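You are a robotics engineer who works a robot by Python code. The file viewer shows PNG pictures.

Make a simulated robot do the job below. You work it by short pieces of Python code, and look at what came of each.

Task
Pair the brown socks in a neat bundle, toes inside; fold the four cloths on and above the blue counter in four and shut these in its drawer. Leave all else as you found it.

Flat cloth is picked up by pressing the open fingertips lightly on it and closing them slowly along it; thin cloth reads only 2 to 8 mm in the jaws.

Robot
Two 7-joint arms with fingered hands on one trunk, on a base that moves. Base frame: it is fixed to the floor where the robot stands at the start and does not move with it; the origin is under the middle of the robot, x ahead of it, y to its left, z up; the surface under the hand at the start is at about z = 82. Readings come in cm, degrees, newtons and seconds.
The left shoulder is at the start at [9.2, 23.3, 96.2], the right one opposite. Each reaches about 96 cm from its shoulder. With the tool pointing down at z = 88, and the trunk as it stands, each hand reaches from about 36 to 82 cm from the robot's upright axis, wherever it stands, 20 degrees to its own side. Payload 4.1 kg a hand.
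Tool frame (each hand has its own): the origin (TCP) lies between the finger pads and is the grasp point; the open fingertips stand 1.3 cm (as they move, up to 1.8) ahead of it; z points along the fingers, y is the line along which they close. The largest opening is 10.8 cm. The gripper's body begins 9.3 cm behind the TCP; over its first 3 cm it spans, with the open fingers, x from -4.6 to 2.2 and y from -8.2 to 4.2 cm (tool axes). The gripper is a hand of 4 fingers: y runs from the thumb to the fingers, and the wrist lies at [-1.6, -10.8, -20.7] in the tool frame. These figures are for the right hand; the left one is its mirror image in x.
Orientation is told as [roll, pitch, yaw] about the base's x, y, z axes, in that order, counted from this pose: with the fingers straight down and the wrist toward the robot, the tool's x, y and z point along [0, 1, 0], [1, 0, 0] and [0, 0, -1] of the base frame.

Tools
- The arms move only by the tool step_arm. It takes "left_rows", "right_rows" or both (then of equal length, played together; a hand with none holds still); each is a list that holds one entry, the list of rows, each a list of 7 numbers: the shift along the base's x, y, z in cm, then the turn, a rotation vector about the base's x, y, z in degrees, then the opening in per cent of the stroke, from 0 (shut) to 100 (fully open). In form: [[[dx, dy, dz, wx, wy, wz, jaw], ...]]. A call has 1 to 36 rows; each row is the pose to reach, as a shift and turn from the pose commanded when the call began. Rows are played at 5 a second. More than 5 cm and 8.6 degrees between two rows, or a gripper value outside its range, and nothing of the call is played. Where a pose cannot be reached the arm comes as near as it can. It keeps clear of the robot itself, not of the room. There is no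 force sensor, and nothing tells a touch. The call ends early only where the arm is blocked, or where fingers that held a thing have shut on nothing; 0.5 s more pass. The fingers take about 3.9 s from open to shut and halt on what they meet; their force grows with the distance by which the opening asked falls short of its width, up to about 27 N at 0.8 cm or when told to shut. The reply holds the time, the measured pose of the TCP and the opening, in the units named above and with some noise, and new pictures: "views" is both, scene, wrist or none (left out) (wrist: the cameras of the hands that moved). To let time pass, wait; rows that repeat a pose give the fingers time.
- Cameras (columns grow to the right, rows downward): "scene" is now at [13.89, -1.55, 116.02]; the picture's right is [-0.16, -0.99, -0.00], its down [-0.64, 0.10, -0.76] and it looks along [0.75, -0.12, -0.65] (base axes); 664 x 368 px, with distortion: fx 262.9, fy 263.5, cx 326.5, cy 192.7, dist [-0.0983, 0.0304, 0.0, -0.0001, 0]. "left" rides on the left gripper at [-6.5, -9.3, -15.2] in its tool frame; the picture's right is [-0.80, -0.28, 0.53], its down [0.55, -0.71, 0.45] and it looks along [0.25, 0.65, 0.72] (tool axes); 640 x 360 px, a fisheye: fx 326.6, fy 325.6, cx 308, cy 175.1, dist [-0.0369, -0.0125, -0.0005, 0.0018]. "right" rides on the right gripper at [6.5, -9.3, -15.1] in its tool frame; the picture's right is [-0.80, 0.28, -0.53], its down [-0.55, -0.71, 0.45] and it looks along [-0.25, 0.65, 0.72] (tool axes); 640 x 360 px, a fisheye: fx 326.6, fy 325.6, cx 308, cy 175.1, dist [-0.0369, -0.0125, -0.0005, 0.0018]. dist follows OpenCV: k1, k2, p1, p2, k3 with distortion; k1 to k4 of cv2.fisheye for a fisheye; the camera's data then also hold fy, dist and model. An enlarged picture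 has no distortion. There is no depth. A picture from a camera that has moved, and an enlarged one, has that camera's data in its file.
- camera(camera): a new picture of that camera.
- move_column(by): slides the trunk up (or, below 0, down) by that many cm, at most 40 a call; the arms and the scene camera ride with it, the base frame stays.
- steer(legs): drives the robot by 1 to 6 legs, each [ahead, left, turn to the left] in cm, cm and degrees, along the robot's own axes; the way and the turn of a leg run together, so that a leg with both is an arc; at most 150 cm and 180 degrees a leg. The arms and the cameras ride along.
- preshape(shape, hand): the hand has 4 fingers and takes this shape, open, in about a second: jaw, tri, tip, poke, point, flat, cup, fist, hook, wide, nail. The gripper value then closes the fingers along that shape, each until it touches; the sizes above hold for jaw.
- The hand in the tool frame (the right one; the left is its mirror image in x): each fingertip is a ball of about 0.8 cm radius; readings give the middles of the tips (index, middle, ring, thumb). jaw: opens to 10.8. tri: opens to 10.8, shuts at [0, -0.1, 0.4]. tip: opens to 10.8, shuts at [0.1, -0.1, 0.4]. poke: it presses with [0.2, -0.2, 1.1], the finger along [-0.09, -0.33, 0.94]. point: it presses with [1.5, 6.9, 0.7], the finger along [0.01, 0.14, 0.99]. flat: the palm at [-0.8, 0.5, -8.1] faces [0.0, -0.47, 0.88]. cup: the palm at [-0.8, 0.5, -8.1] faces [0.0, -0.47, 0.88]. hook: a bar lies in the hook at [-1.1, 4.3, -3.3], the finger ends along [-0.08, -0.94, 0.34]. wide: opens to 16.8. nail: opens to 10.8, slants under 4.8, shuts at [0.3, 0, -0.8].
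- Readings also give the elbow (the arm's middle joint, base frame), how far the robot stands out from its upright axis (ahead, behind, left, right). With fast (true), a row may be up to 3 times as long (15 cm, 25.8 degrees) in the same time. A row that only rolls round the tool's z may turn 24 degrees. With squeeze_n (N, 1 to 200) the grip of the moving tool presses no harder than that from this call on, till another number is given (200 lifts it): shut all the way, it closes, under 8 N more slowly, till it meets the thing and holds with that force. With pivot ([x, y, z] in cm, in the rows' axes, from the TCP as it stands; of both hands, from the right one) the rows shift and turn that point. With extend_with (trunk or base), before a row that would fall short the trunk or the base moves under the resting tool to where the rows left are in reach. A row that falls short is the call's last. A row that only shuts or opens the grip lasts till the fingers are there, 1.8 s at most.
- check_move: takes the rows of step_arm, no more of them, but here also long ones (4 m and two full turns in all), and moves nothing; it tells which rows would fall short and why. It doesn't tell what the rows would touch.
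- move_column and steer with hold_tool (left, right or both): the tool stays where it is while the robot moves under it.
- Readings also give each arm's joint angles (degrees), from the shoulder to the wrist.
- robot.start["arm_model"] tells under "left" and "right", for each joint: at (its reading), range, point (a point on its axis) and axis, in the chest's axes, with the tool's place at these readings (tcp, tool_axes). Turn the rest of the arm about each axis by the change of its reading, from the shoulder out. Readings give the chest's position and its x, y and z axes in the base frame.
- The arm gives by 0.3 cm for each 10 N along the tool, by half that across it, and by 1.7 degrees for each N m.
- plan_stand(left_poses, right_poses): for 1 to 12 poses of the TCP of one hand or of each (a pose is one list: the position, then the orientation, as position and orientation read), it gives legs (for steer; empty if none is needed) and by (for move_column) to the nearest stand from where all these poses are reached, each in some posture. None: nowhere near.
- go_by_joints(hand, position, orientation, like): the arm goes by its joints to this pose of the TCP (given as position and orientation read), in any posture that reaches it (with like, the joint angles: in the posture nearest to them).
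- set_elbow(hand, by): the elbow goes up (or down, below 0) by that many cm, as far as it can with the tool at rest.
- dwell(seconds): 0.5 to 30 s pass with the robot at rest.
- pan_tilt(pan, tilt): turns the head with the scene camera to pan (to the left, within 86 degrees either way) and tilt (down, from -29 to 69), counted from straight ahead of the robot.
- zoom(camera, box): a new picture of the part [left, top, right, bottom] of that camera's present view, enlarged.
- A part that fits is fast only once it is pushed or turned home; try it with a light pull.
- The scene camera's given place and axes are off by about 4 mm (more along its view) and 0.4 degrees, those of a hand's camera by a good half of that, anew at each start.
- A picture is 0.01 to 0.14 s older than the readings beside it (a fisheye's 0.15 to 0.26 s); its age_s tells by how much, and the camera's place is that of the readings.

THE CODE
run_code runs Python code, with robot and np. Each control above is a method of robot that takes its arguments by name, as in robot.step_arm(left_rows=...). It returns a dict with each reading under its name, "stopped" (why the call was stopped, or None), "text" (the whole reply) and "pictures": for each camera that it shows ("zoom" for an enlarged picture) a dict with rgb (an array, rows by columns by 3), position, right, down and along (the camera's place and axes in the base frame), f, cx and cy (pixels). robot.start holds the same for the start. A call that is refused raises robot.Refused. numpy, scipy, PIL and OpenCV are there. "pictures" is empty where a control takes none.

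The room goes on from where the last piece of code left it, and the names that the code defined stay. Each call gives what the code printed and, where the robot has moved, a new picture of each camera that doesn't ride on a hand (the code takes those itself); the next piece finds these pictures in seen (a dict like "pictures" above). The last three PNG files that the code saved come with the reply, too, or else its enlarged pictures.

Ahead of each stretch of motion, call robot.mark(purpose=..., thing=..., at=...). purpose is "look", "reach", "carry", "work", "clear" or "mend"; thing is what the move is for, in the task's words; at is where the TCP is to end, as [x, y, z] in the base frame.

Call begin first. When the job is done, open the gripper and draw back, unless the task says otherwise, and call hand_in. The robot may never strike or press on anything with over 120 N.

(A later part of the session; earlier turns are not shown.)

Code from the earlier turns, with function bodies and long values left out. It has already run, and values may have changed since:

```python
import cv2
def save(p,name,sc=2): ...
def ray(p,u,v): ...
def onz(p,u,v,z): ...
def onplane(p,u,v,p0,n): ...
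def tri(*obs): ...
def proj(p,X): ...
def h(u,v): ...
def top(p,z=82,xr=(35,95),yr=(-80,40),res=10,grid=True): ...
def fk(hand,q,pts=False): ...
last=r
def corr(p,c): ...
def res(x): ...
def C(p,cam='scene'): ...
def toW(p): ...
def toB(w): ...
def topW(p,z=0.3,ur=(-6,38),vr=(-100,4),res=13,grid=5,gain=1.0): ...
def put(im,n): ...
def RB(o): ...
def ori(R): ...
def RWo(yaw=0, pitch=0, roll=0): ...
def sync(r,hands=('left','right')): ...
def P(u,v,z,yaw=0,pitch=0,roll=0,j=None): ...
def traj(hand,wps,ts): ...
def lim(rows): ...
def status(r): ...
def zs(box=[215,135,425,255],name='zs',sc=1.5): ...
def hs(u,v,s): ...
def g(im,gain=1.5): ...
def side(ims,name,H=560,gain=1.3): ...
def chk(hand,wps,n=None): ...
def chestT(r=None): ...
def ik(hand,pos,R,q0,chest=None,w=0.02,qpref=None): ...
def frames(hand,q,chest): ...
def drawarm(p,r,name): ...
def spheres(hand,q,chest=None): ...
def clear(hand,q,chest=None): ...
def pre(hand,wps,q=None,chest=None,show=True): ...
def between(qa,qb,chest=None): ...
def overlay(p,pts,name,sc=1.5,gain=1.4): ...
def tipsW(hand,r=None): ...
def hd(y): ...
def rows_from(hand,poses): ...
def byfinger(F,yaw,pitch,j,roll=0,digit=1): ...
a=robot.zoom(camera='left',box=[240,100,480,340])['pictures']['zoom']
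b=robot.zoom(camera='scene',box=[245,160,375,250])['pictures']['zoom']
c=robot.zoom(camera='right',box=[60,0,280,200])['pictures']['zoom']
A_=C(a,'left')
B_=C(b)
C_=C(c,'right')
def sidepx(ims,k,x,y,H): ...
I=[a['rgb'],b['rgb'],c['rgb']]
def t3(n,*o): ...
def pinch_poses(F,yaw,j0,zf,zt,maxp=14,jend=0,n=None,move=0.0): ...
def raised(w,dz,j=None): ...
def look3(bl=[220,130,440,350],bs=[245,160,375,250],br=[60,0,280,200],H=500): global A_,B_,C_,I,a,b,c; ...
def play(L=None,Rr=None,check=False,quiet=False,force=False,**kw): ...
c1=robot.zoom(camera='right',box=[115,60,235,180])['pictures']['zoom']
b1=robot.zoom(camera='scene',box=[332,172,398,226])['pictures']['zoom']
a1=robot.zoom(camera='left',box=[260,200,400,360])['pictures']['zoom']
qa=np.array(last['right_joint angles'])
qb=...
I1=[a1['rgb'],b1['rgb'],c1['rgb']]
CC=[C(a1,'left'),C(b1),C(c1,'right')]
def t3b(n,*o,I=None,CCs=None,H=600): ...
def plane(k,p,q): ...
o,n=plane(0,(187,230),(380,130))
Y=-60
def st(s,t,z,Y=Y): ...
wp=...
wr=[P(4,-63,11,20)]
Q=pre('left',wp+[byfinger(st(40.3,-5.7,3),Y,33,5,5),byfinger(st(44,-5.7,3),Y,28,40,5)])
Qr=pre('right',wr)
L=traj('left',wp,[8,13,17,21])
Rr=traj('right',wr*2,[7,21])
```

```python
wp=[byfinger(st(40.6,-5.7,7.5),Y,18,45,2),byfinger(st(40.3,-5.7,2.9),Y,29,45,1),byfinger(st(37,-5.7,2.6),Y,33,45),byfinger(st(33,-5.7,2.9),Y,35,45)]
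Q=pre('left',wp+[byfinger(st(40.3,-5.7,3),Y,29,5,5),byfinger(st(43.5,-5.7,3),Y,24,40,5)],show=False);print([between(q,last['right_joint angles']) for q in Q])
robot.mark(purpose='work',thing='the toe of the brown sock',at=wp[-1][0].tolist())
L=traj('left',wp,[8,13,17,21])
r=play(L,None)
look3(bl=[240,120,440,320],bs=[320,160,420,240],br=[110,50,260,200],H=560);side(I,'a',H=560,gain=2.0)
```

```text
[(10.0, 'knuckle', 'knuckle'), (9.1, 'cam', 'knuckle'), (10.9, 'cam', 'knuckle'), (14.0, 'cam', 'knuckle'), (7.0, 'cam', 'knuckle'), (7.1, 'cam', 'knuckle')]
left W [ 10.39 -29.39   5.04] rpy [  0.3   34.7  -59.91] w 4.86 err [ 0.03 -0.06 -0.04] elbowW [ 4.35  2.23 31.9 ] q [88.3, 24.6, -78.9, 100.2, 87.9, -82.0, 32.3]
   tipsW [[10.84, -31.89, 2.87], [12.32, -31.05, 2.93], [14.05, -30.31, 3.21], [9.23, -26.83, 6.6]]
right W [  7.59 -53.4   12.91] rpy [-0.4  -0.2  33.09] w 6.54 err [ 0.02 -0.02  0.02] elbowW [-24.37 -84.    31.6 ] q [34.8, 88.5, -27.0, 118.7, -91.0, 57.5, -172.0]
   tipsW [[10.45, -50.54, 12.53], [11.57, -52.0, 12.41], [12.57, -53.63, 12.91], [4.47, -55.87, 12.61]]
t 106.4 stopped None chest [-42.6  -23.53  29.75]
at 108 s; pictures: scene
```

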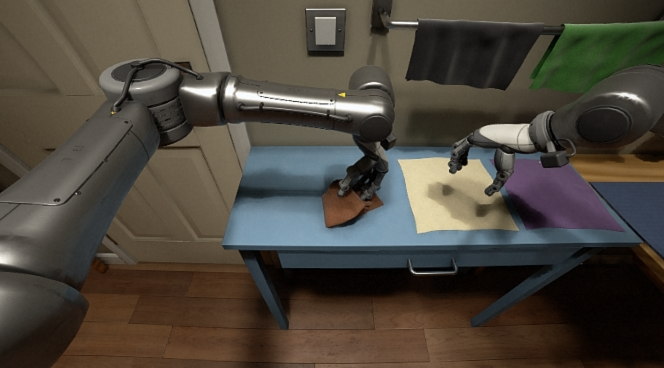

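View /workdir/runs/start0/a.png

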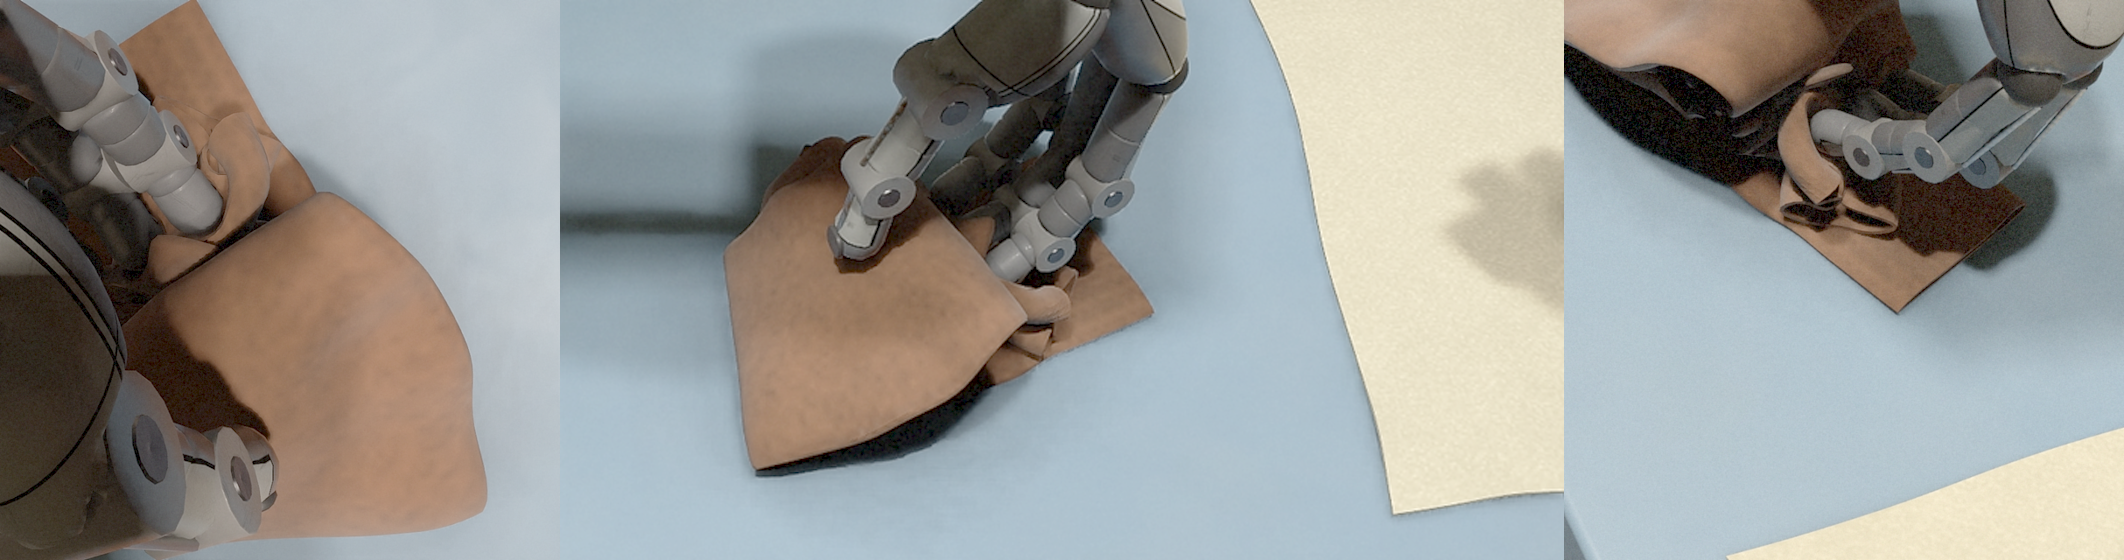

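```python
def side(ims,name,H=560,gain=1.3):
    o=[cv2.resize(i,(int(i.shape[1]*H/i.shape[0]),H),interpolation=cv2.INTER_CUBIC) for i in ims]
    im=g(np.hstack(o),gain)
    assert im.shape[1]<=2000,im.shape
    put(im,name)
robot.mark(purpose='mend',thing='the brown socks',at=toB([7,-22,13]).tolist())
wp=[byfinger(st(35.5,-5.7,3.6),Y,33,45),byfinger(st(37,-5.7,7.5),Y,22,50),P(7.5,-22,14,-72,-3,j=58)]
L=traj('left',wp,[3,7,14])
r=play(L,None)
look3(bl=[260,100,460,320],bs=[305,165,405,245],br=[100,40,250,200],H=560);side(I,'a',H=560,gain=1.8)
put(topW(B_,2,ur=(0,24),vr=(-44,-18),res=25,gain=1.6),'top')
```

```text
left W [  7.5  -22.02  14.  ] rpy [  0.3   -3.3  -72.11] w 6.12 err [-0.   -0.02  0.  ] elbowW [-3.27 23.17 30.4 ] q [73.4, 55.2, -63.4, 133.6, 74.7, -56.0, 24.4]
   tipsW [[7.85, -25.99, 13.83], [9.55, -25.32, 13.83], [11.33, -24.84, 14.23], [6.7, -18.26, 13.38]]
right W [  7.58 -53.38  12.93] rpy [-0.4  -0.2  32.99] w 6.54 err [ 0.01 -0.    0.04] elbowW [-24.38 -84.1   31.8 ] q [34.4, 88.5, -27.1, 118.6, -91.2, 57.2, -172.2]
   tipsW [[10.45, -50.52, 12.55], [11.57, -51.99, 12.43], [12.56, -53.62, 12.93], [4.46, -55.84, 12.63]]
t 112.3 stopped None chest [-42.66 -23.4   30.  ]
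Traceback (most recent call last):
  File "code45", line 11, in <module>
    look3(bl=[260,100,460,320],bs=[305,165,405,245],br=[100,40,250,200],H=560);side(I,'a',H=560,gain=1.8)
    ~~~~~^^^^^^^^^^^^^^^^^^^^^^^^^^^^^^^^^^^^^^^^^^^^^^^^^^^^^^^^^^^^^^^^^^^^^
  File "code31", line 24, in look3
    side(I,'a',H=H)
    ~~~~^^^^^^^^^^^
  File "code45", line 5, in side
    assert im.shape[1]<=2000,im.shape
           ^^^^^^^^^^^^^^^^^
AssertionError: (560, 2124, 3)
at 112 s; pictures: scene, 157_zoom.png, 158_zoom.png, 159_zoom.png
```

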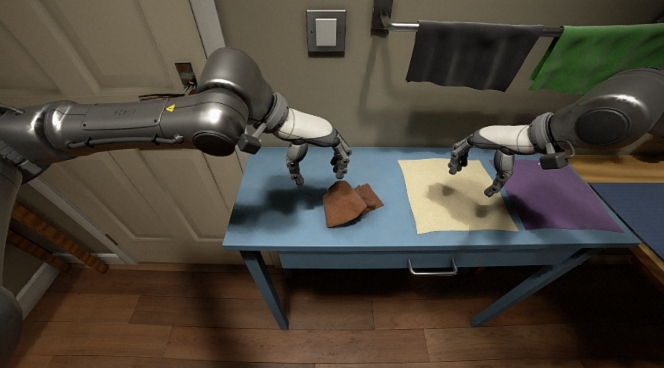

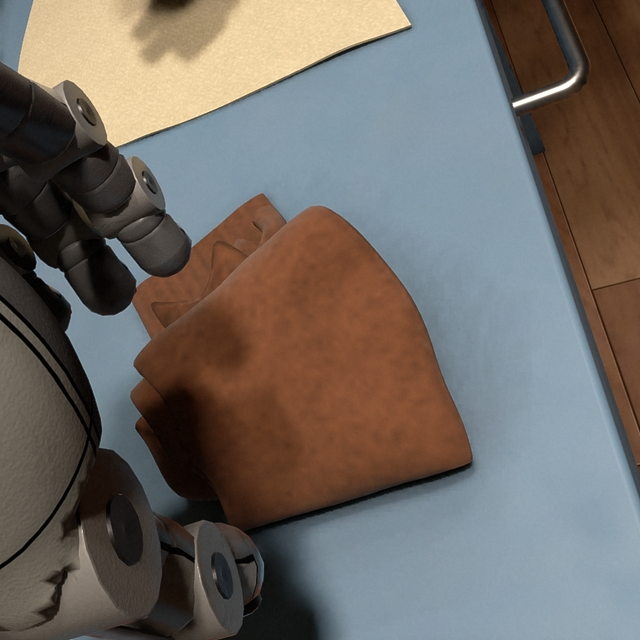

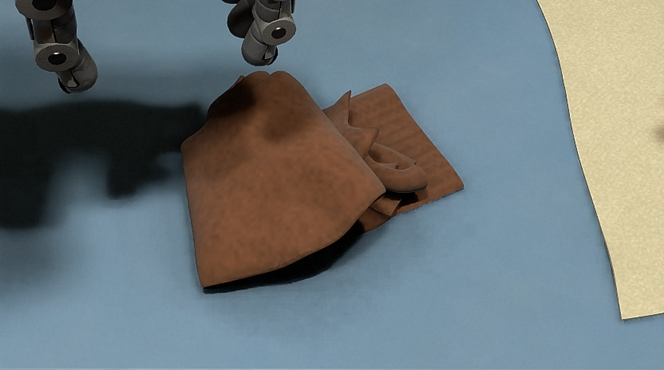

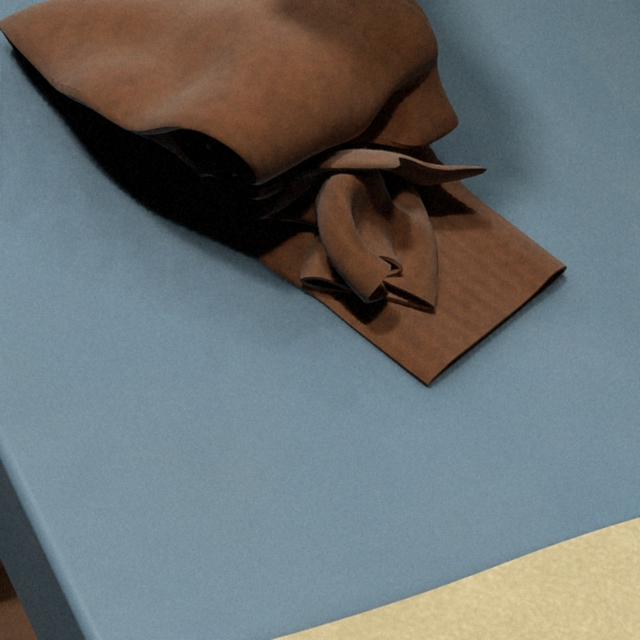

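```python
def side(ims,name,H=560,gain=1.3):
    global HH
    W=sum(i.shape[1]/i.shape[0] for i in ims);H=int(min(H,1900/W));HH=H
    o=[cv2.resize(i,(int(i.shape[1]*H/i.shape[0]),H),interpolation=cv2.INTER_CUBIC) for i in ims]
    put(g(np.hstack(o),gain),name)
def look3(bl=[220,130,440,350],bs=[245,160,375,250],br=[60,0,280,200],H=560,gain=1.6):
    global a,b,c,A_,B_,C_,I
    a=robot.zoom(camera='left',box=bl)['pictures']['zoom']
    b=robot.zoom(camera='scene',box=bs)['pictures']['zoom']
    c=robot.zoom(camera='right',box=br)['pictures']['zoom']
    A_=C(a,'left');B_=C(b);C_=C(c,'right');I=[a['rgb'],b['rgb'],c['rgb']]
    side(I,'a',H=H,gain=gain)
def t3(n,*o):
    x,e=tri(*[((A_,B_,C_)[k],*sidepx(I,k,xx,yy,HH)) for k,xx,yy in o]);print(n,toW(x),e);return toW(x)
def tw(n,*o):
    x,e=tri(*o);print(n,toW(x),e);return toW(x)
tw('rear near',(A_,471,462),(B_,203,287),(C_,2,25))
tw('rear far',(A_,226,528),(B_,182,148))
tw('flap near',(A_,316,207),(B_,386,189),(C_,256,182))
tw('flap far',(A_,134,365),(B_,290,75))
tw('cuff near',(A_,262,193),(B_,464,187),(C_,428,385))
tw('cuff far',(A_,134,290),(B_,388,84),(C_,565,268))
tw('toe far',(A_,152,304),(B_,351,91),(C_,485,170))
put(topW(B_,2,ur=(0,24),vr=(-44,-18),res=25,gain=1.6),'top')
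```

```text
rear near [  4.37 -23.36   0.7 ] [0.06, 0.05, 0.05]
rear far [ 13.44 -22.35   0.91] [0.14, 0.14]
flap near [  7.33 -32.48   4.39] [0.16, 0.27, 0.14]
flap far [ 15.35 -28.05   4.49] [0.01, 0.01]
cuff near [ 11.22 -37.44   0.12] [0.06, 0.01, 0.05]
cuff far [ 18.14 -34.02   0.79] [0.05, 0.08, 0.04]
toe far [ 15.41 -31.4    3.15] [0.03, 0.03, 0.05]
at 112 s; pictures: top.png
```

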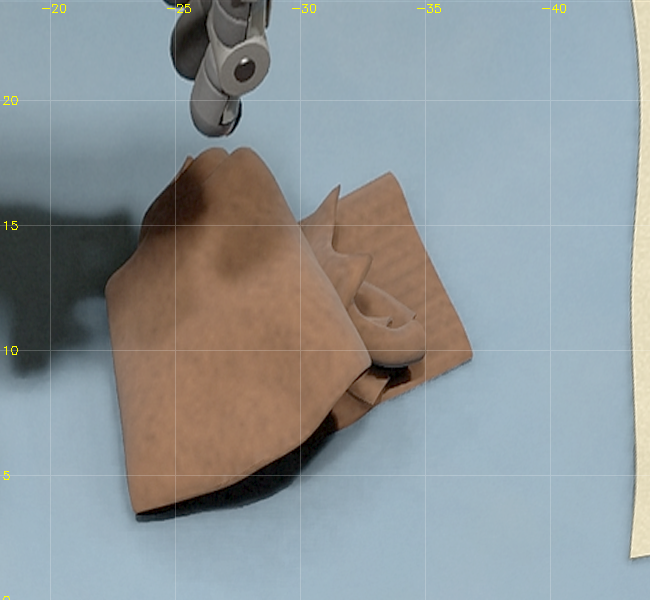

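```python
Y=-68
def st(s,t,z,Y=-65): return [*(hd(Y)*s+hd(Y+90)*t),z]
pp=pinch_poses(st(29.2,-2.7,0),Y,55,2.8,0.78,maxp=24)
robot.mark(purpose='work',thing='the bundle of brown socks',at=toB(st(38.3,-2.7,4.2)).tolist())
pre('left',[pp[0],pp[6],pp[-1],P(*st(38.3,-2.7,4.2),-66,36,6)])
L=traj('left',[raised(pp[0],4.5),pp[0]],[6,10])
L=np.vstack([L,rows_from('left',pp[1:]+[pp[-1]]*2)])
r=play(L,None);print(r['left_fingertips'])
look3(bl=[220,120,420,320],bs=[305,165,405,245],br=[100,30,250,190])
```

```text
l [ 56  51 -74 129  40 -38  33] 0.0 {'wall': (19.0, 'knuckle'), 'rail': (27.6, 'palm'), 'hang': (22.6, 'knuckle'), 'top': (3.7, 'thumb')}
l [ 53  51 -74 127  30 -29  37] 0.0 {'wall': (18.9, 'knuckle'), 'rail': (27.7, 'palm'), 'hang': (22.1, 'knuckle'), 'top': (3.2, 'thumb')}
l [ 54  49 -74 126  31 -30  37] 0.0 {'wall': (18.5, 'knuckle'), 'rail': (26.8, 'palm'), 'hang': (21.0, 'knuckle'), 'top': (3.6, 'thumb')}
l [ 82   8 -69  82  75 -94  17] 0.0 {'wall': (12.7, 'wrist'), 'rail': (5.8, 'wrist'), 'hang': (1.4, 'wrist'), 'top': (6.4, 'knuckle')}
left W [  9.44 -26.51   2.74] rpy [  0.3  -24.1  -68.11] w 1.22 err [ 0.01 -0.06  0.05] elbowW [-8.69 22.76 13.09] q [46.0, 45.9, -63.8, 127.5, 38.1, -37.6, 25.9]
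   tipsW [[9.32, -28.13, 2.89], [10.94, -27.63, 2.98], [12.32, -26.54, 3.09], [9.08, -26.22, 2.45]]
right W [  7.58 -53.38  12.92] rpy [-0.4  -0.2  33.09] w 6.54 err [ 0.01 -0.    0.03] elbowW [-24.38 -84.1   31.7 ] q [34.5, 88.4, -27.1, 118.6, -91.2, 57.2, -172.2]
   tipsW [[10.44, -50.52, 12.54], [11.56, -51.98, 12.42], [12.56, -53.61, 12.92], [4.46, -55.85, 12.62]]
t 117.6 stopped None chest [-42.68 -23.41  30.  ]
[[-0.71, 1.39, 0.45], [0.98, 1.55, 0.44], [2.66, 1.14, 0.14], [-0.22, -0.49, 0.1]]
at 118 s; pictures: scene, a.png
```

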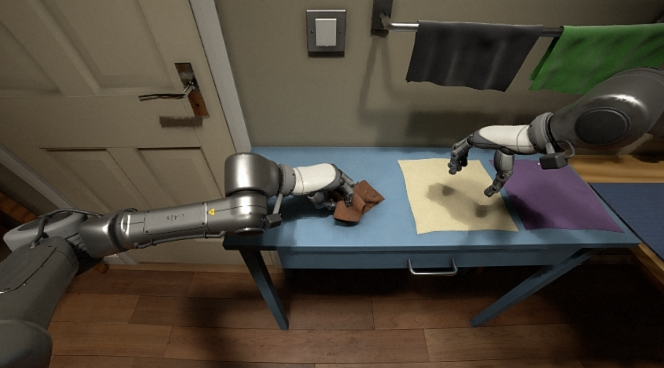

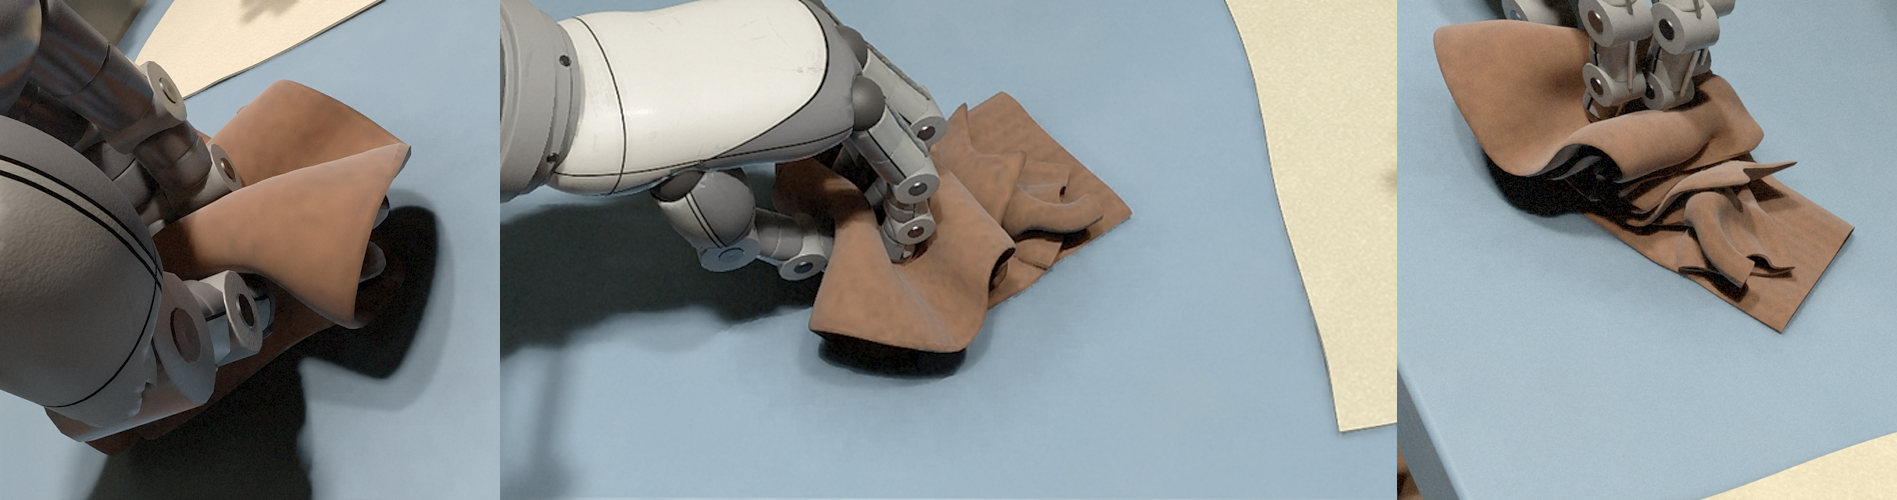

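```python
wp=[P(*st(29.6,-2.6,4.9),-68,-6,0),P(*st(33,-2.6,5.9),-67,14,3),P(*st(35.8,-2.6,5.5),-66,28,5)]
L=traj('left',wp,[4,9,13])
r=play(L,None)
look3(bl=[220,120,420,340],bs=[315,155,425,245],br=[100,30,250,190])
```

```text
left W [ 12.75 -33.57   5.54] rpy [  5.    28.1  -66.01] w 0.72 err [-0.02 -0.03  0.04] elbowW [ 4.41 -0.1  30.6 ] q [87.0, 20.4, -76.7, 97.2, 79.5, -79.9, 25.3]
   tipsW [[12.37, -34.68, 4.51], [14.09, -34.03, 4.69], [15.55, -33.14, 5.31], [12.33, -33.15, 5.5]]
right W [  7.59 -53.39  12.92] rpy [-0.4  -0.2  33.09] w 6.54 err [ 0.02 -0.01  0.03] elbowW [-24.27 -84.01  31.8 ] q [34.6, 88.4, -27.2, 118.8, -91.5, 57.3, -171.9]
   tipsW [[10.45, -50.53, 12.54], [11.57, -51.99, 12.42], [12.57, -53.62, 12.92], [4.47, -55.86, 12.62]]
t 120.9 stopped None chest [-42.6  -23.55  30.14]
at 121 s; pictures: scene, a.png
```

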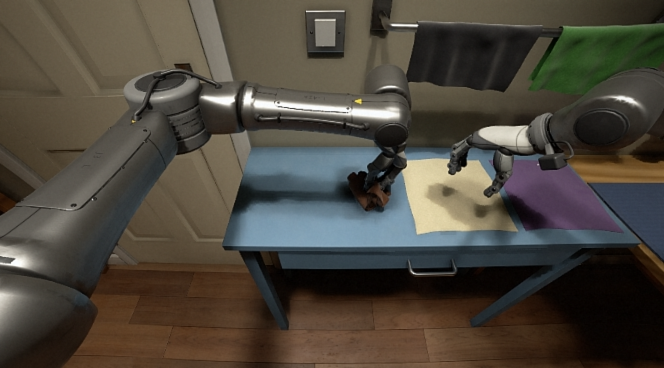

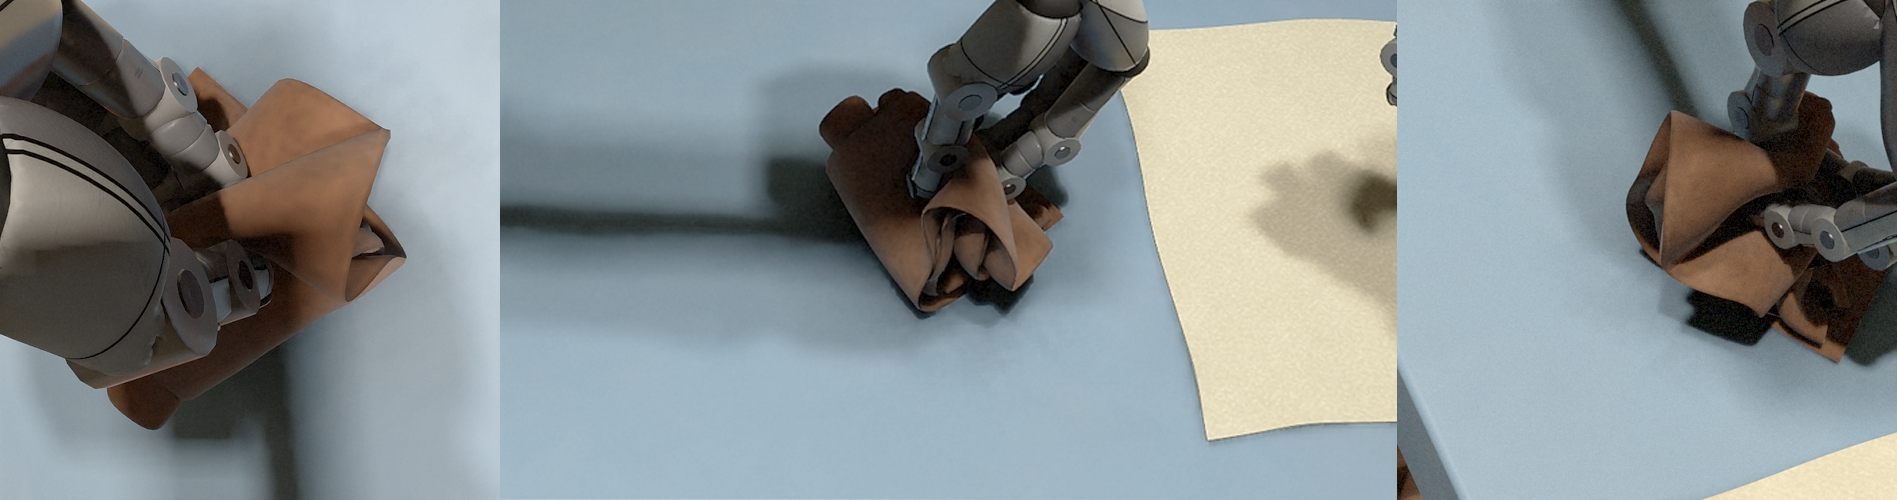

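```python
wp=[P(*st(38.6,-2.9,5.1),-67,33,7),P(*st(40.6,-3.2,4.0),-68,36,8)]
Q=pre('left',wp+[byfinger(st(45.5,-3.2,2.8),-68,30,40,8)]);print([between(q,last['right_joint angles']) for q in Q])
L=traj('left',wp,[4,8])
r=play(L,None);print(clear('left',r['left_joint angles']))
look3(bl=[220,120,440,350],bs=[325,155,435,245],br=[100,50,250,210])
```

```text
l [ 89  13 -77  86  81 -84  20] 0.0 {'wall': (13.6, 'wrist'), 'rail': (5.7, 'wrist'), 'hang': (2.4, 'wrist'), 'top': (7.6, 'knuckle')}
l [ 90   7 -78  78  81 -85  15] 0.0 {'wall': (13.0, 'wrist'), 'rail': (6.1, 'wrist'), 'hang': (1.7, 'wrist'), 'top': (6.1, 'knuckle')}
l [ 90   7 -77  77  79 -80  16] 0.0 {'wall': (12.7, 'wrist'), 'rail': (5.3, 'wrist'), 'hang': (1.4, 'wrist'), 'top': (7.4, 'knuckle')}
[(7.5, 'flange', 'knuckle'), (4.2, 'wrist', 'knuckle'), (4.5, 'wrist', 'palm')]
left W [ 14.25 -38.17   4.06] rpy [  7.8   35.8  -68.21] w 0.72 err [-0.01 -0.02  0.06] elbowW [ 3.3  -8.94 30.6 ] q [90.7, 7.8, -79.2, 79.2, 82.6, -84.1, 16.0]
   tipsW [[13.84, -39.05, 2.89], [15.55, -38.59, 3.13], [17.07, -37.89, 3.84], [13.85, -37.72, 4.08]]
right W [  7.58 -53.38  12.92] rpy [-0.4  -0.2  33.09] w 6.54 err [ 0.01 -0.    0.03] elbowW [-24.27 -84.01  31.8 ] q [34.6, 88.3, -27.2, 118.8, -91.6, 57.3, -171.8]
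   tipsW [[10.44, -50.52, 12.54], [11.56, -51.98, 12.42], [12.56, -53.61, 12.92], [4.46, -55.85, 12.62]]
t 123.4 stopped None chest [-42.62 -23.56  30.15]
{'wall': (13.3, 'wrist'), 'rail': (6.1, 'wrist'), 'hang': (2.0, 'wrist'), 'top': (6.4, 'knuckle')}
at 124 s; pictures: scene, a.png
```

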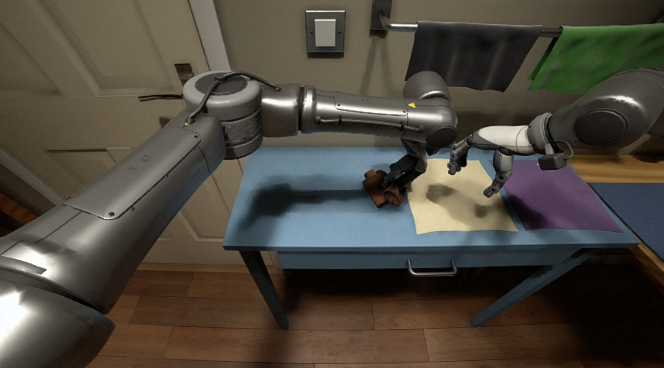

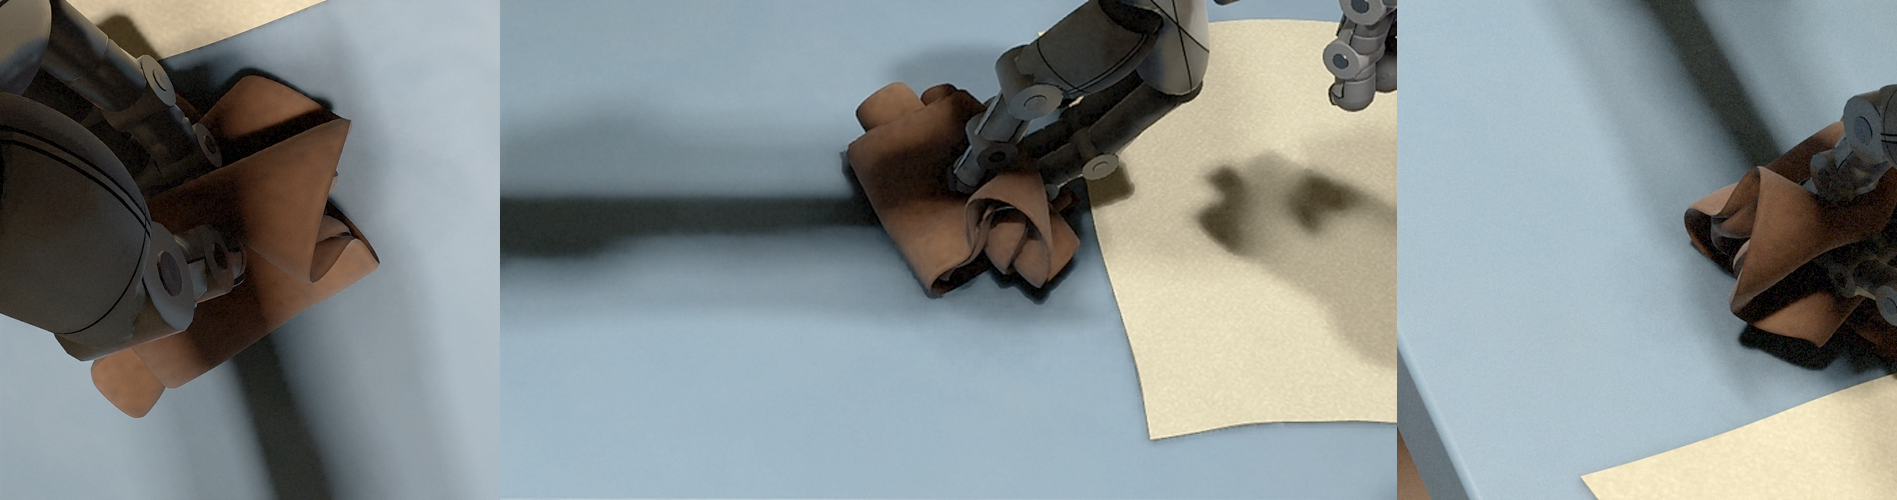

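```python
robot.mark(purpose='clear',thing='the bundle of brown socks',at=toB([8,-33,15]).tolist())
F0=np.array([14.7,-38.8,3.05])
wp=[byfinger(F0+[0.1,-0.3,0],-68,36,14,8),byfinger(F0+[0.6,-1.8,0.3],-68,35,32,8),byfinger(F0+[1.4,-4.6,1.2],-68,30,48,8),byfinger(F0+[0.4,-5.8,4.8],-66,18,56,6),P(7,-34,15,-55,-3,j=56)]
L=traj('left',wp,[3,7,11,15,22])
r=play(L,None)
look3(bl=[240,130,440,350],bs=[335,165,425,235],br=[130,80,270,220],gain=2.0)
put(topW(B_,2,ur=(2,26),vr=(-50,-24),res=25,gain=1.8),'top')
```

```text
left W [  6.97 -34.02  15.  ] rpy [  0.2   -3.1  -54.81] w 6.0 err [-0.03 -0.02  0.  ] elbowW [ 2.82 10.34 28.7 ] q [78.9, 34.4, -67.2, 128.5, 54.7, -72.0, 57.0]
   tipsW [[8.5, -37.68, 14.74], [9.94, -36.47, 14.69], [11.48, -35.54, 15.17], [5.12, -30.73, 14.52]]
right W [  7.57 -53.37  12.93] rpy [-0.4  -0.2  33.09] w 6.54 err [0.   0.01 0.04] elbowW [-24.38 -84.1   31.8 ] q [34.4, 88.4, -27.2, 118.7, -91.4, 57.1, -172.1]
   tipsW [[10.43, -50.51, 12.55], [11.56, -51.97, 12.43], [12.55, -53.6, 12.93], [4.45, -55.83, 12.63]]
t 128.7 stopped None chest [-42.64 -23.44  30.17]
at 129 s; pictures: scene, a.png, top.png
```

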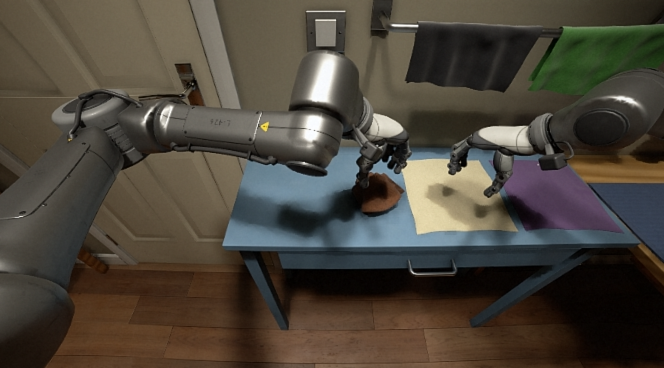

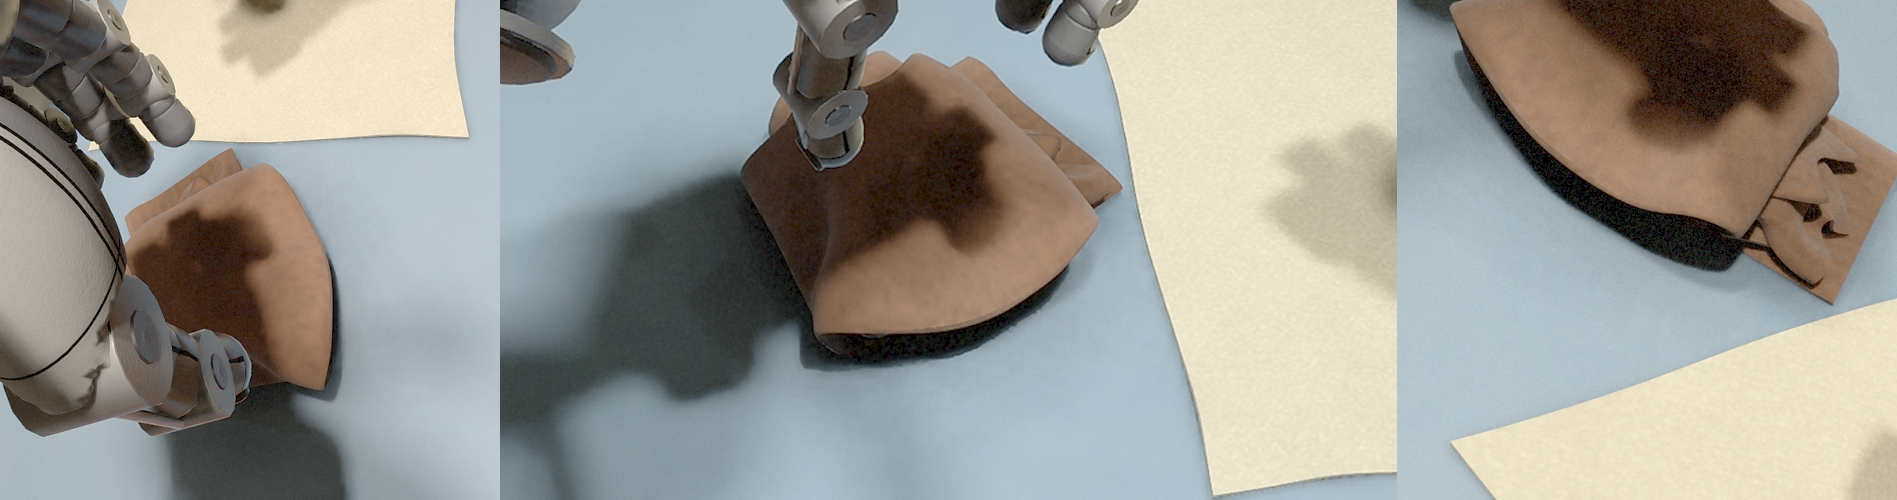

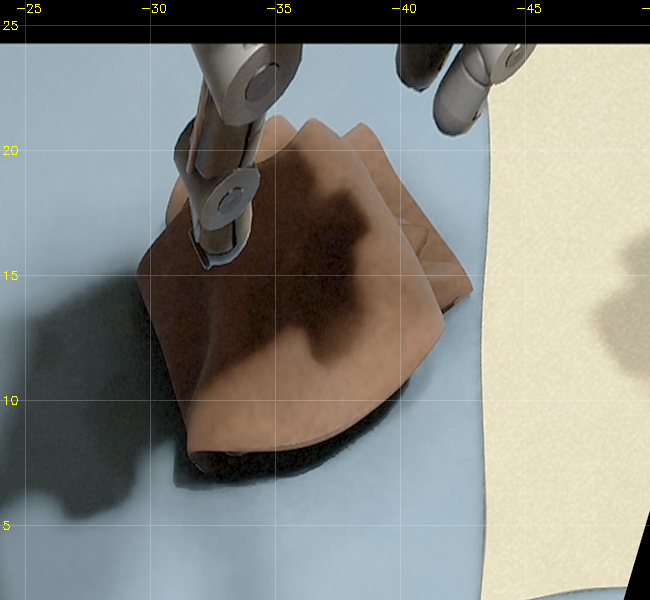

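```python
look3(bl=[280,180,380,280],bs=[368,170,408,210],br=[200,95,280,175],H=640,gain=1.8)
print(HH)
```

```text
500
at 129 s; pictures: a.png
```

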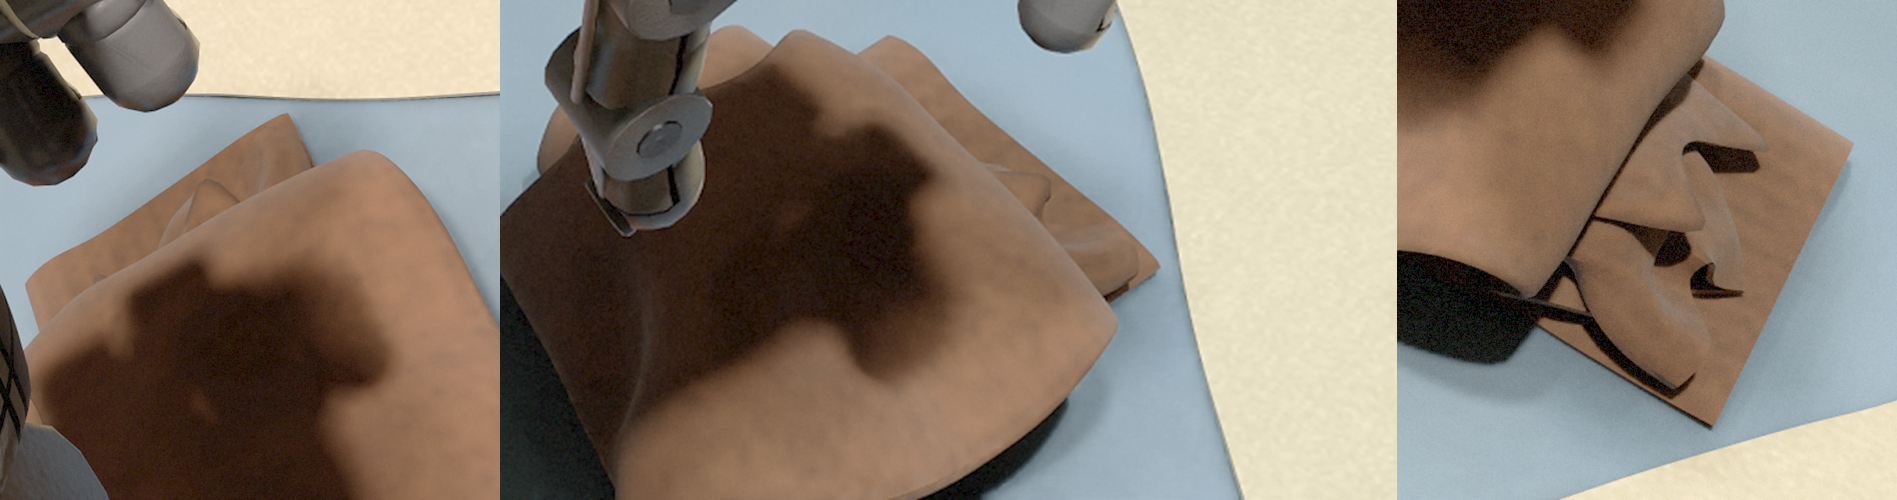

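```python
def sT(x): return np.round([x[:2]@hd(-58),x[:2]@hd(32),x[2]],1)
pts=dict(
cn=t3('cuff near',(0,288,113),(1,1161,266),(2,1712,428)),
cf=t3('cuff far',(0,25,285),(1,890,35),(2,1853,143)),
fn=t3('flap near',(0,370,150),(1,1117,320),(2,1535,295)),
ff=t3('flap far',(1,800,30),(2,1720,10)),
tf=t3('toe far',(0,100,275),(2,1765,150)),
tn=t3('toe near',(0,208,180),(1,1050,181),(2,1702,228)),
un=t3('up cuff',(0,262,146),(1,1138,262),(2,1700,365)))
for k,v in pts.items(): print(k,sT(v))
```

```text
cuff near [ 16.05 -43.63   0.08] [0.06, 0.09, 0.06]
cuff far [ 22.52 -38.73   0.51] [0.16, 0.16, 0.02]
flap near [ 12.12 -41.45   2.85] [0.2, 0.08, 0.12]
flap far [ 19.76 -36.28   2.77] [0.48, 0.48]
toe far [ 19.7  -38.8    1.09] [0.04, 0.04]
toe near [ 16.17 -40.83   2.55] [0.11, 0.09, 0.03]
up cuff [ 15.98 -42.69   0.66] [0.33, 0.4, 0.09]
cn [45.5 -9.5  0.1]
cf [44.8 -1.4  0.5]
fn [ 41.6 -11.7   2.9]
ff [41.2 -2.5  2.8]
tf [43.3 -3.9  1.1]
tn [43.2 -7.9  2.6]
un [44.7 -9.1  0.7]
at 129 s; pictures: none, as the robot has not moved
```

```python
wp=[P(13.8,-35.3,8,-18,0,0,j=36),P(13.8,-35.3,2.6,-18,0,0,j=36)]
Q=pre('left',wp+[P(16.5,-21,2.6,-108)]);print([between(q,last['right_joint angles']) for q in Q])
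pre('right',[P(11,-24,3,32,-25),P(6.5,-27,3,32,-25),P(11,-24,3,32,-5)])
robot.mark(purpose='mend',thing='the bundle of brown socks',at=toB([16.5,-21,2.6]).tolist())
L=traj('left',wp,[8,13])
r=play(L,None);print(r['left_fingertips'])
look3(bl=[240,130,440,350],bs=[335,165,425,235],br=[130,80,270,220],gain=2.0)
```

```text
l [ 77  23 -74 113  42 -89  85] 0.0 {'wall': (14.9, 'knuckle'), 'rail': (14.0, 'wrist'), 'hang': (9.0, 'palm'), 'top': (10.8, 'thumb')}
l [ 73  22 -79 111  36 -85  86] 0.0 {'wall': (14.9, 'knuckle'), 'rail': (16.4, 'wrist'), 'hang': (12.7, 'palm'), 'top': (5.4, 'thumb')}
l [ 71  41 -66  97 107 -64 -46] 0.0 {'wall': (4.4, 'wrist'), 'rail': (17.8, 'wrist'), 'hang': (19.2, 'palm'), 'top': (5.4, 'thumb')}
[(10.1, 'cam', 'knuckle'), (10.0, 'cam', 'knuckle'), (26.2, 'knuckle', 'knuckle')]
r [  41   42  -44  128 -158   66 -134] 0.0 {'wall': (18.2, 'tcp'), 'rail': (22.3, 'wrist'), 'hang': (17.9, 'wrist'), 'top': (3.8, 'thumb')}
r [  37   47  -44  137 -159   68 -130] 0.0 {'wall': (22.7, 'tcp'), 'rail': (26.2, 'wrist'), 'hang': (20.9, 'knuckle'), 'top': (3.9, 'thumb')}
r [  49   36  -42  117 -139   82 -142] 0.0 {'wall': (16.1, 'knuckle'), 'rail': (15.1, 'wrist'), 'hang': (12.2, 'wrist'), 'top': (5.5, 'thumb')}
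left W [ 13.82 -35.38   2.88] rpy [  0.1   -0.5  -18.11] w 4.03 err [ 0.02 -0.08  0.28] elbowW [ 2.76  3.78 21.6 ] q [73.1, 22.2, -78.7, 111.8, 35.9, -85.4, 86.7]
   tipsW [[16.13, -37.0, 2.5], [16.68, -35.25, 2.48], [17.22, -33.65, 2.81], [11.22, -34.31, 2.59]]
right W [  7.55 -53.39  12.94] rpy [-0.4  -0.2  33.09] w 6.54 err [-0.02 -0.01  0.05] elbowW [-24.27 -84.01  31.8 ] q [34.6, 88.3, -27.2, 118.7, -91.5, 57.3, -172.0]
   tipsW [[10.41, -50.52, 12.56], [11.53, -51.99, 12.44], [12.53, -53.61, 12.94], [4.43, -55.85, 12.64]]
t 131.7 stopped None chest [-42.68 -23.5   30.1 ]
[[-0.82, 2.7, 0.4], [1.01, 2.68, 0.43], [2.7, 2.69, 0.1], [0.21, -2.81, 0.27]]
at 134 s; pictures: scene, a.png
```

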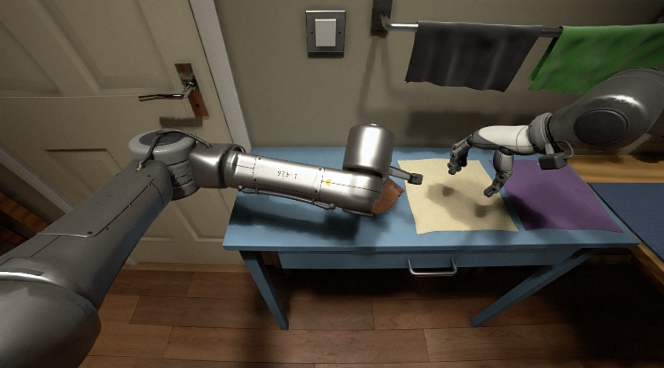

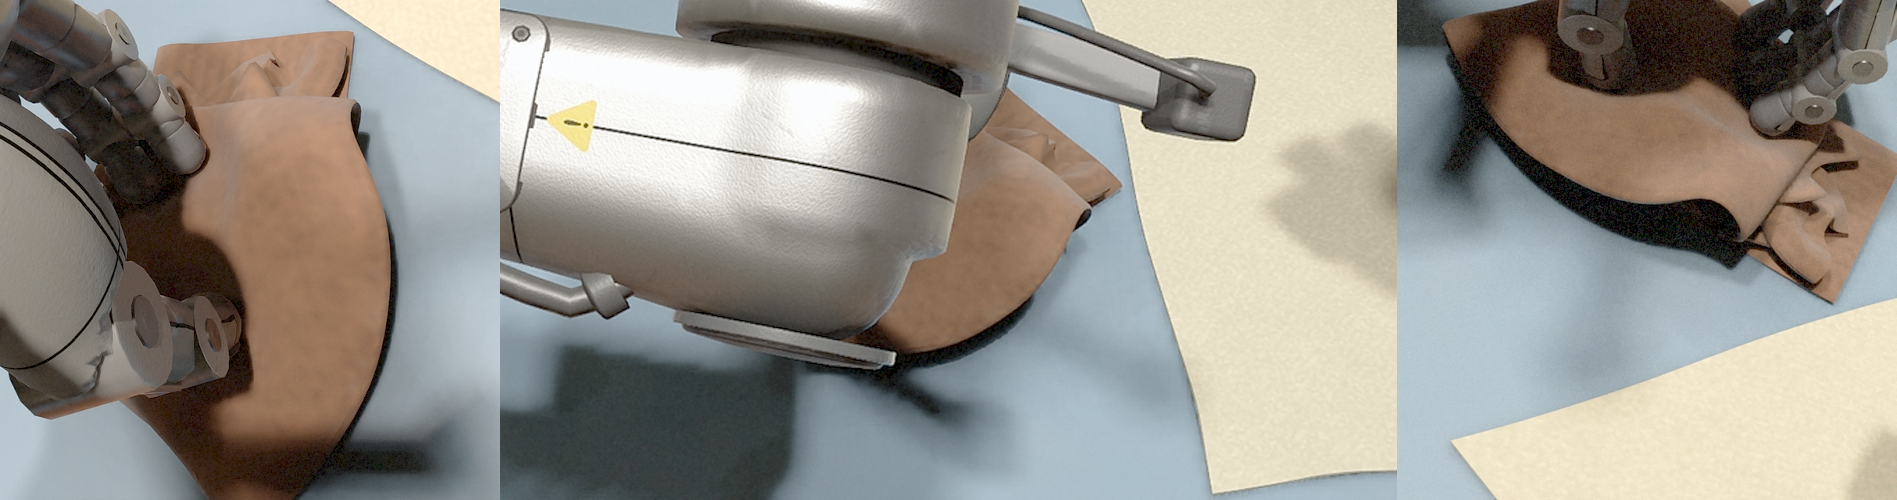

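```python
wp=[P(14.2,-33.5,2.8,-26),P(15.6,-27,2.8,-62),P(16.5,-21,2.8,-106)]
L=traj('left',wp,[4,11,20])
r=play(L,None)
look3(bl=[240,130,440,350],bs=[275,150,385,240],br=[110,20,270,180],gain=1.8)
```

```text
left W [ 16.51 -21.15   2.98] rpy [   0.3    -0.3  -106.11] w 3.19 err [ 0.01 -0.15  0.18] elbowW [ 0.6  16.53 29.2 ] q [76.6, 44.0, -73.3, 98.9, 110.8, -57.0, -45.3]
   tipsW [[15.02, -23.06, 2.56], [16.83, -23.65, 2.63], [18.71, -23.56, 2.89], [17.21, -18.98, 2.79]]
right W [  7.58 -53.39  12.92] rpy [-0.4  -0.2  33.09] w 6.54 err [ 0.01 -0.01  0.03] elbowW [-24.38 -84.1   32.  ] q [34.2, 88.4, -27.2, 118.7, -91.6, 56.9, -172.1]
   tipsW [[10.44, -50.53, 12.54], [11.56, -51.99, 12.42], [12.56, -53.62, 12.92], [4.46, -55.86, 12.62]]
t 138.7 stopped None chest [-42.62 -23.46  30.32]
at 141 s; pictures: scene, a.png
```

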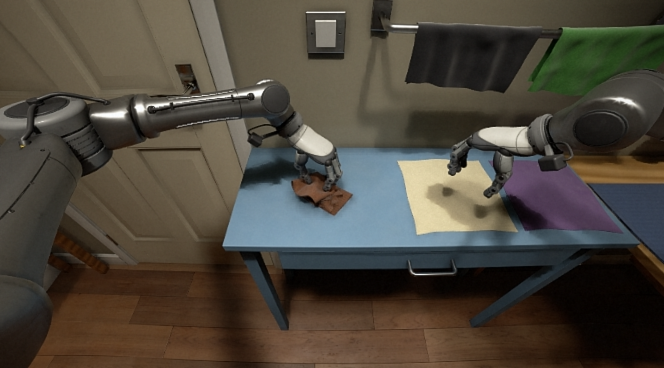

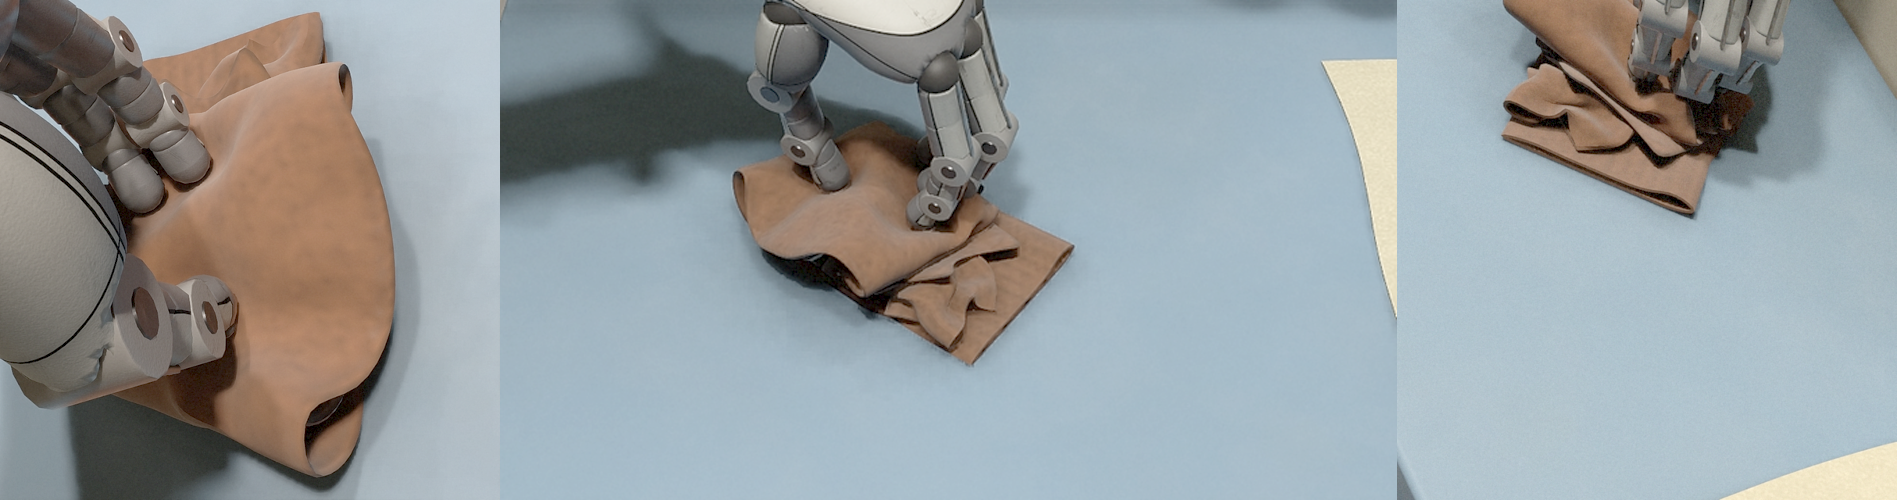

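```python
robot.mark(purpose='mend',thing='the bundle of brown socks',at=toB([5,-31,11]).tolist())
wl=[P(16.5,-20.8,7,-105),P(13,-9,14,-85)];wr=[P(6.5,-46,12.5,36,-5),P(5,-33,11,42,-15,j=52)]
Q=pre('left',wl);Qr=pre('right',wr);print([between(x,y) for x,y in zip(Q,Qr)])
L=traj('left',wl,[4,11]);Rr=traj('right',wr,[4,11])
r=play(L,Rr)
look3(bl=[240,80,440,300],bs=[280,160,370,230],br=[180,80,380,280],gain=1.6)
put(topW(B_,2,ur=(3,27),vr=(-34,-8),res=25,gain=1.8),'top')
```

```text
l [ 79  45 -71 100 113 -60 -43] 0.0 {'wall': (4.9, 'wrist'), 'rail': (16.8, 'wrist'), 'hang': (17.0, 'knuckle'), 'top': (9.8, 'thumb')}
l [ 79  69 -68 119 111 -54 -23] 0.0 {'wall': (12.1, 'wrist'), 'rail': (24.8, 'knuckle'), 'hang': (27.0, 'knuckle'), 'top': (16.8, 'thumb')}
r [  39   80  -29  126 -102   59 -161] 0.0 {'wall': (22.3, 'knuckle'), 'rail': (16.3, 'wrist'), 'hang': (11.8, 'knuckle'), 'top': (15.0, 'thumb')}
r [  45   62  -35  134 -123   64 -146] 0.0 {'wall': (24.6, 'knuckle'), 'rail': (19.3, 'wrist'), 'hang': (15.2, 'knuckle'), 'top': (12.7, 'thumb')}
[(18.9, 'knuckle', 'knuckle'), (17.5, 'knuckle', 'knuckle')]
left W [13.07 -9.01 14.01] rpy [  0.2   -0.2  -85.11] w 3.61 err [ 0.07 -0.01  0.01] elbowW [-8.66 28.41 37.6 ] q [81.5, 69.7, -71.2, 119.3, 112.1, -52.2, -23.9]
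   tipsW [[12.39, -11.8, 13.65], [14.27, -11.5, 13.67], [15.98, -11.5, 13.98], [13.04, -6.16, 13.64]]
right W [  5.04 -32.95  11.04] rpy [ -0.1  -14.6   41.79] w 5.59 err [0.04 0.05 0.04] elbowW [-11.65 -76.58  21.4 ] q [46.6, 62.0, -35.0, 134.9, -122.3, 64.8, -144.3]
   tipsW [[6.96, -29.96, 11.55], [8.4, -31.32, 11.48], [9.52, -32.68, 11.98], [2.75, -35.47, 9.9]]
t 144.3 stopped None chest [-42.58 -23.33  30.  ]
at 144 s; pictures: scene, a.png, top.png
```

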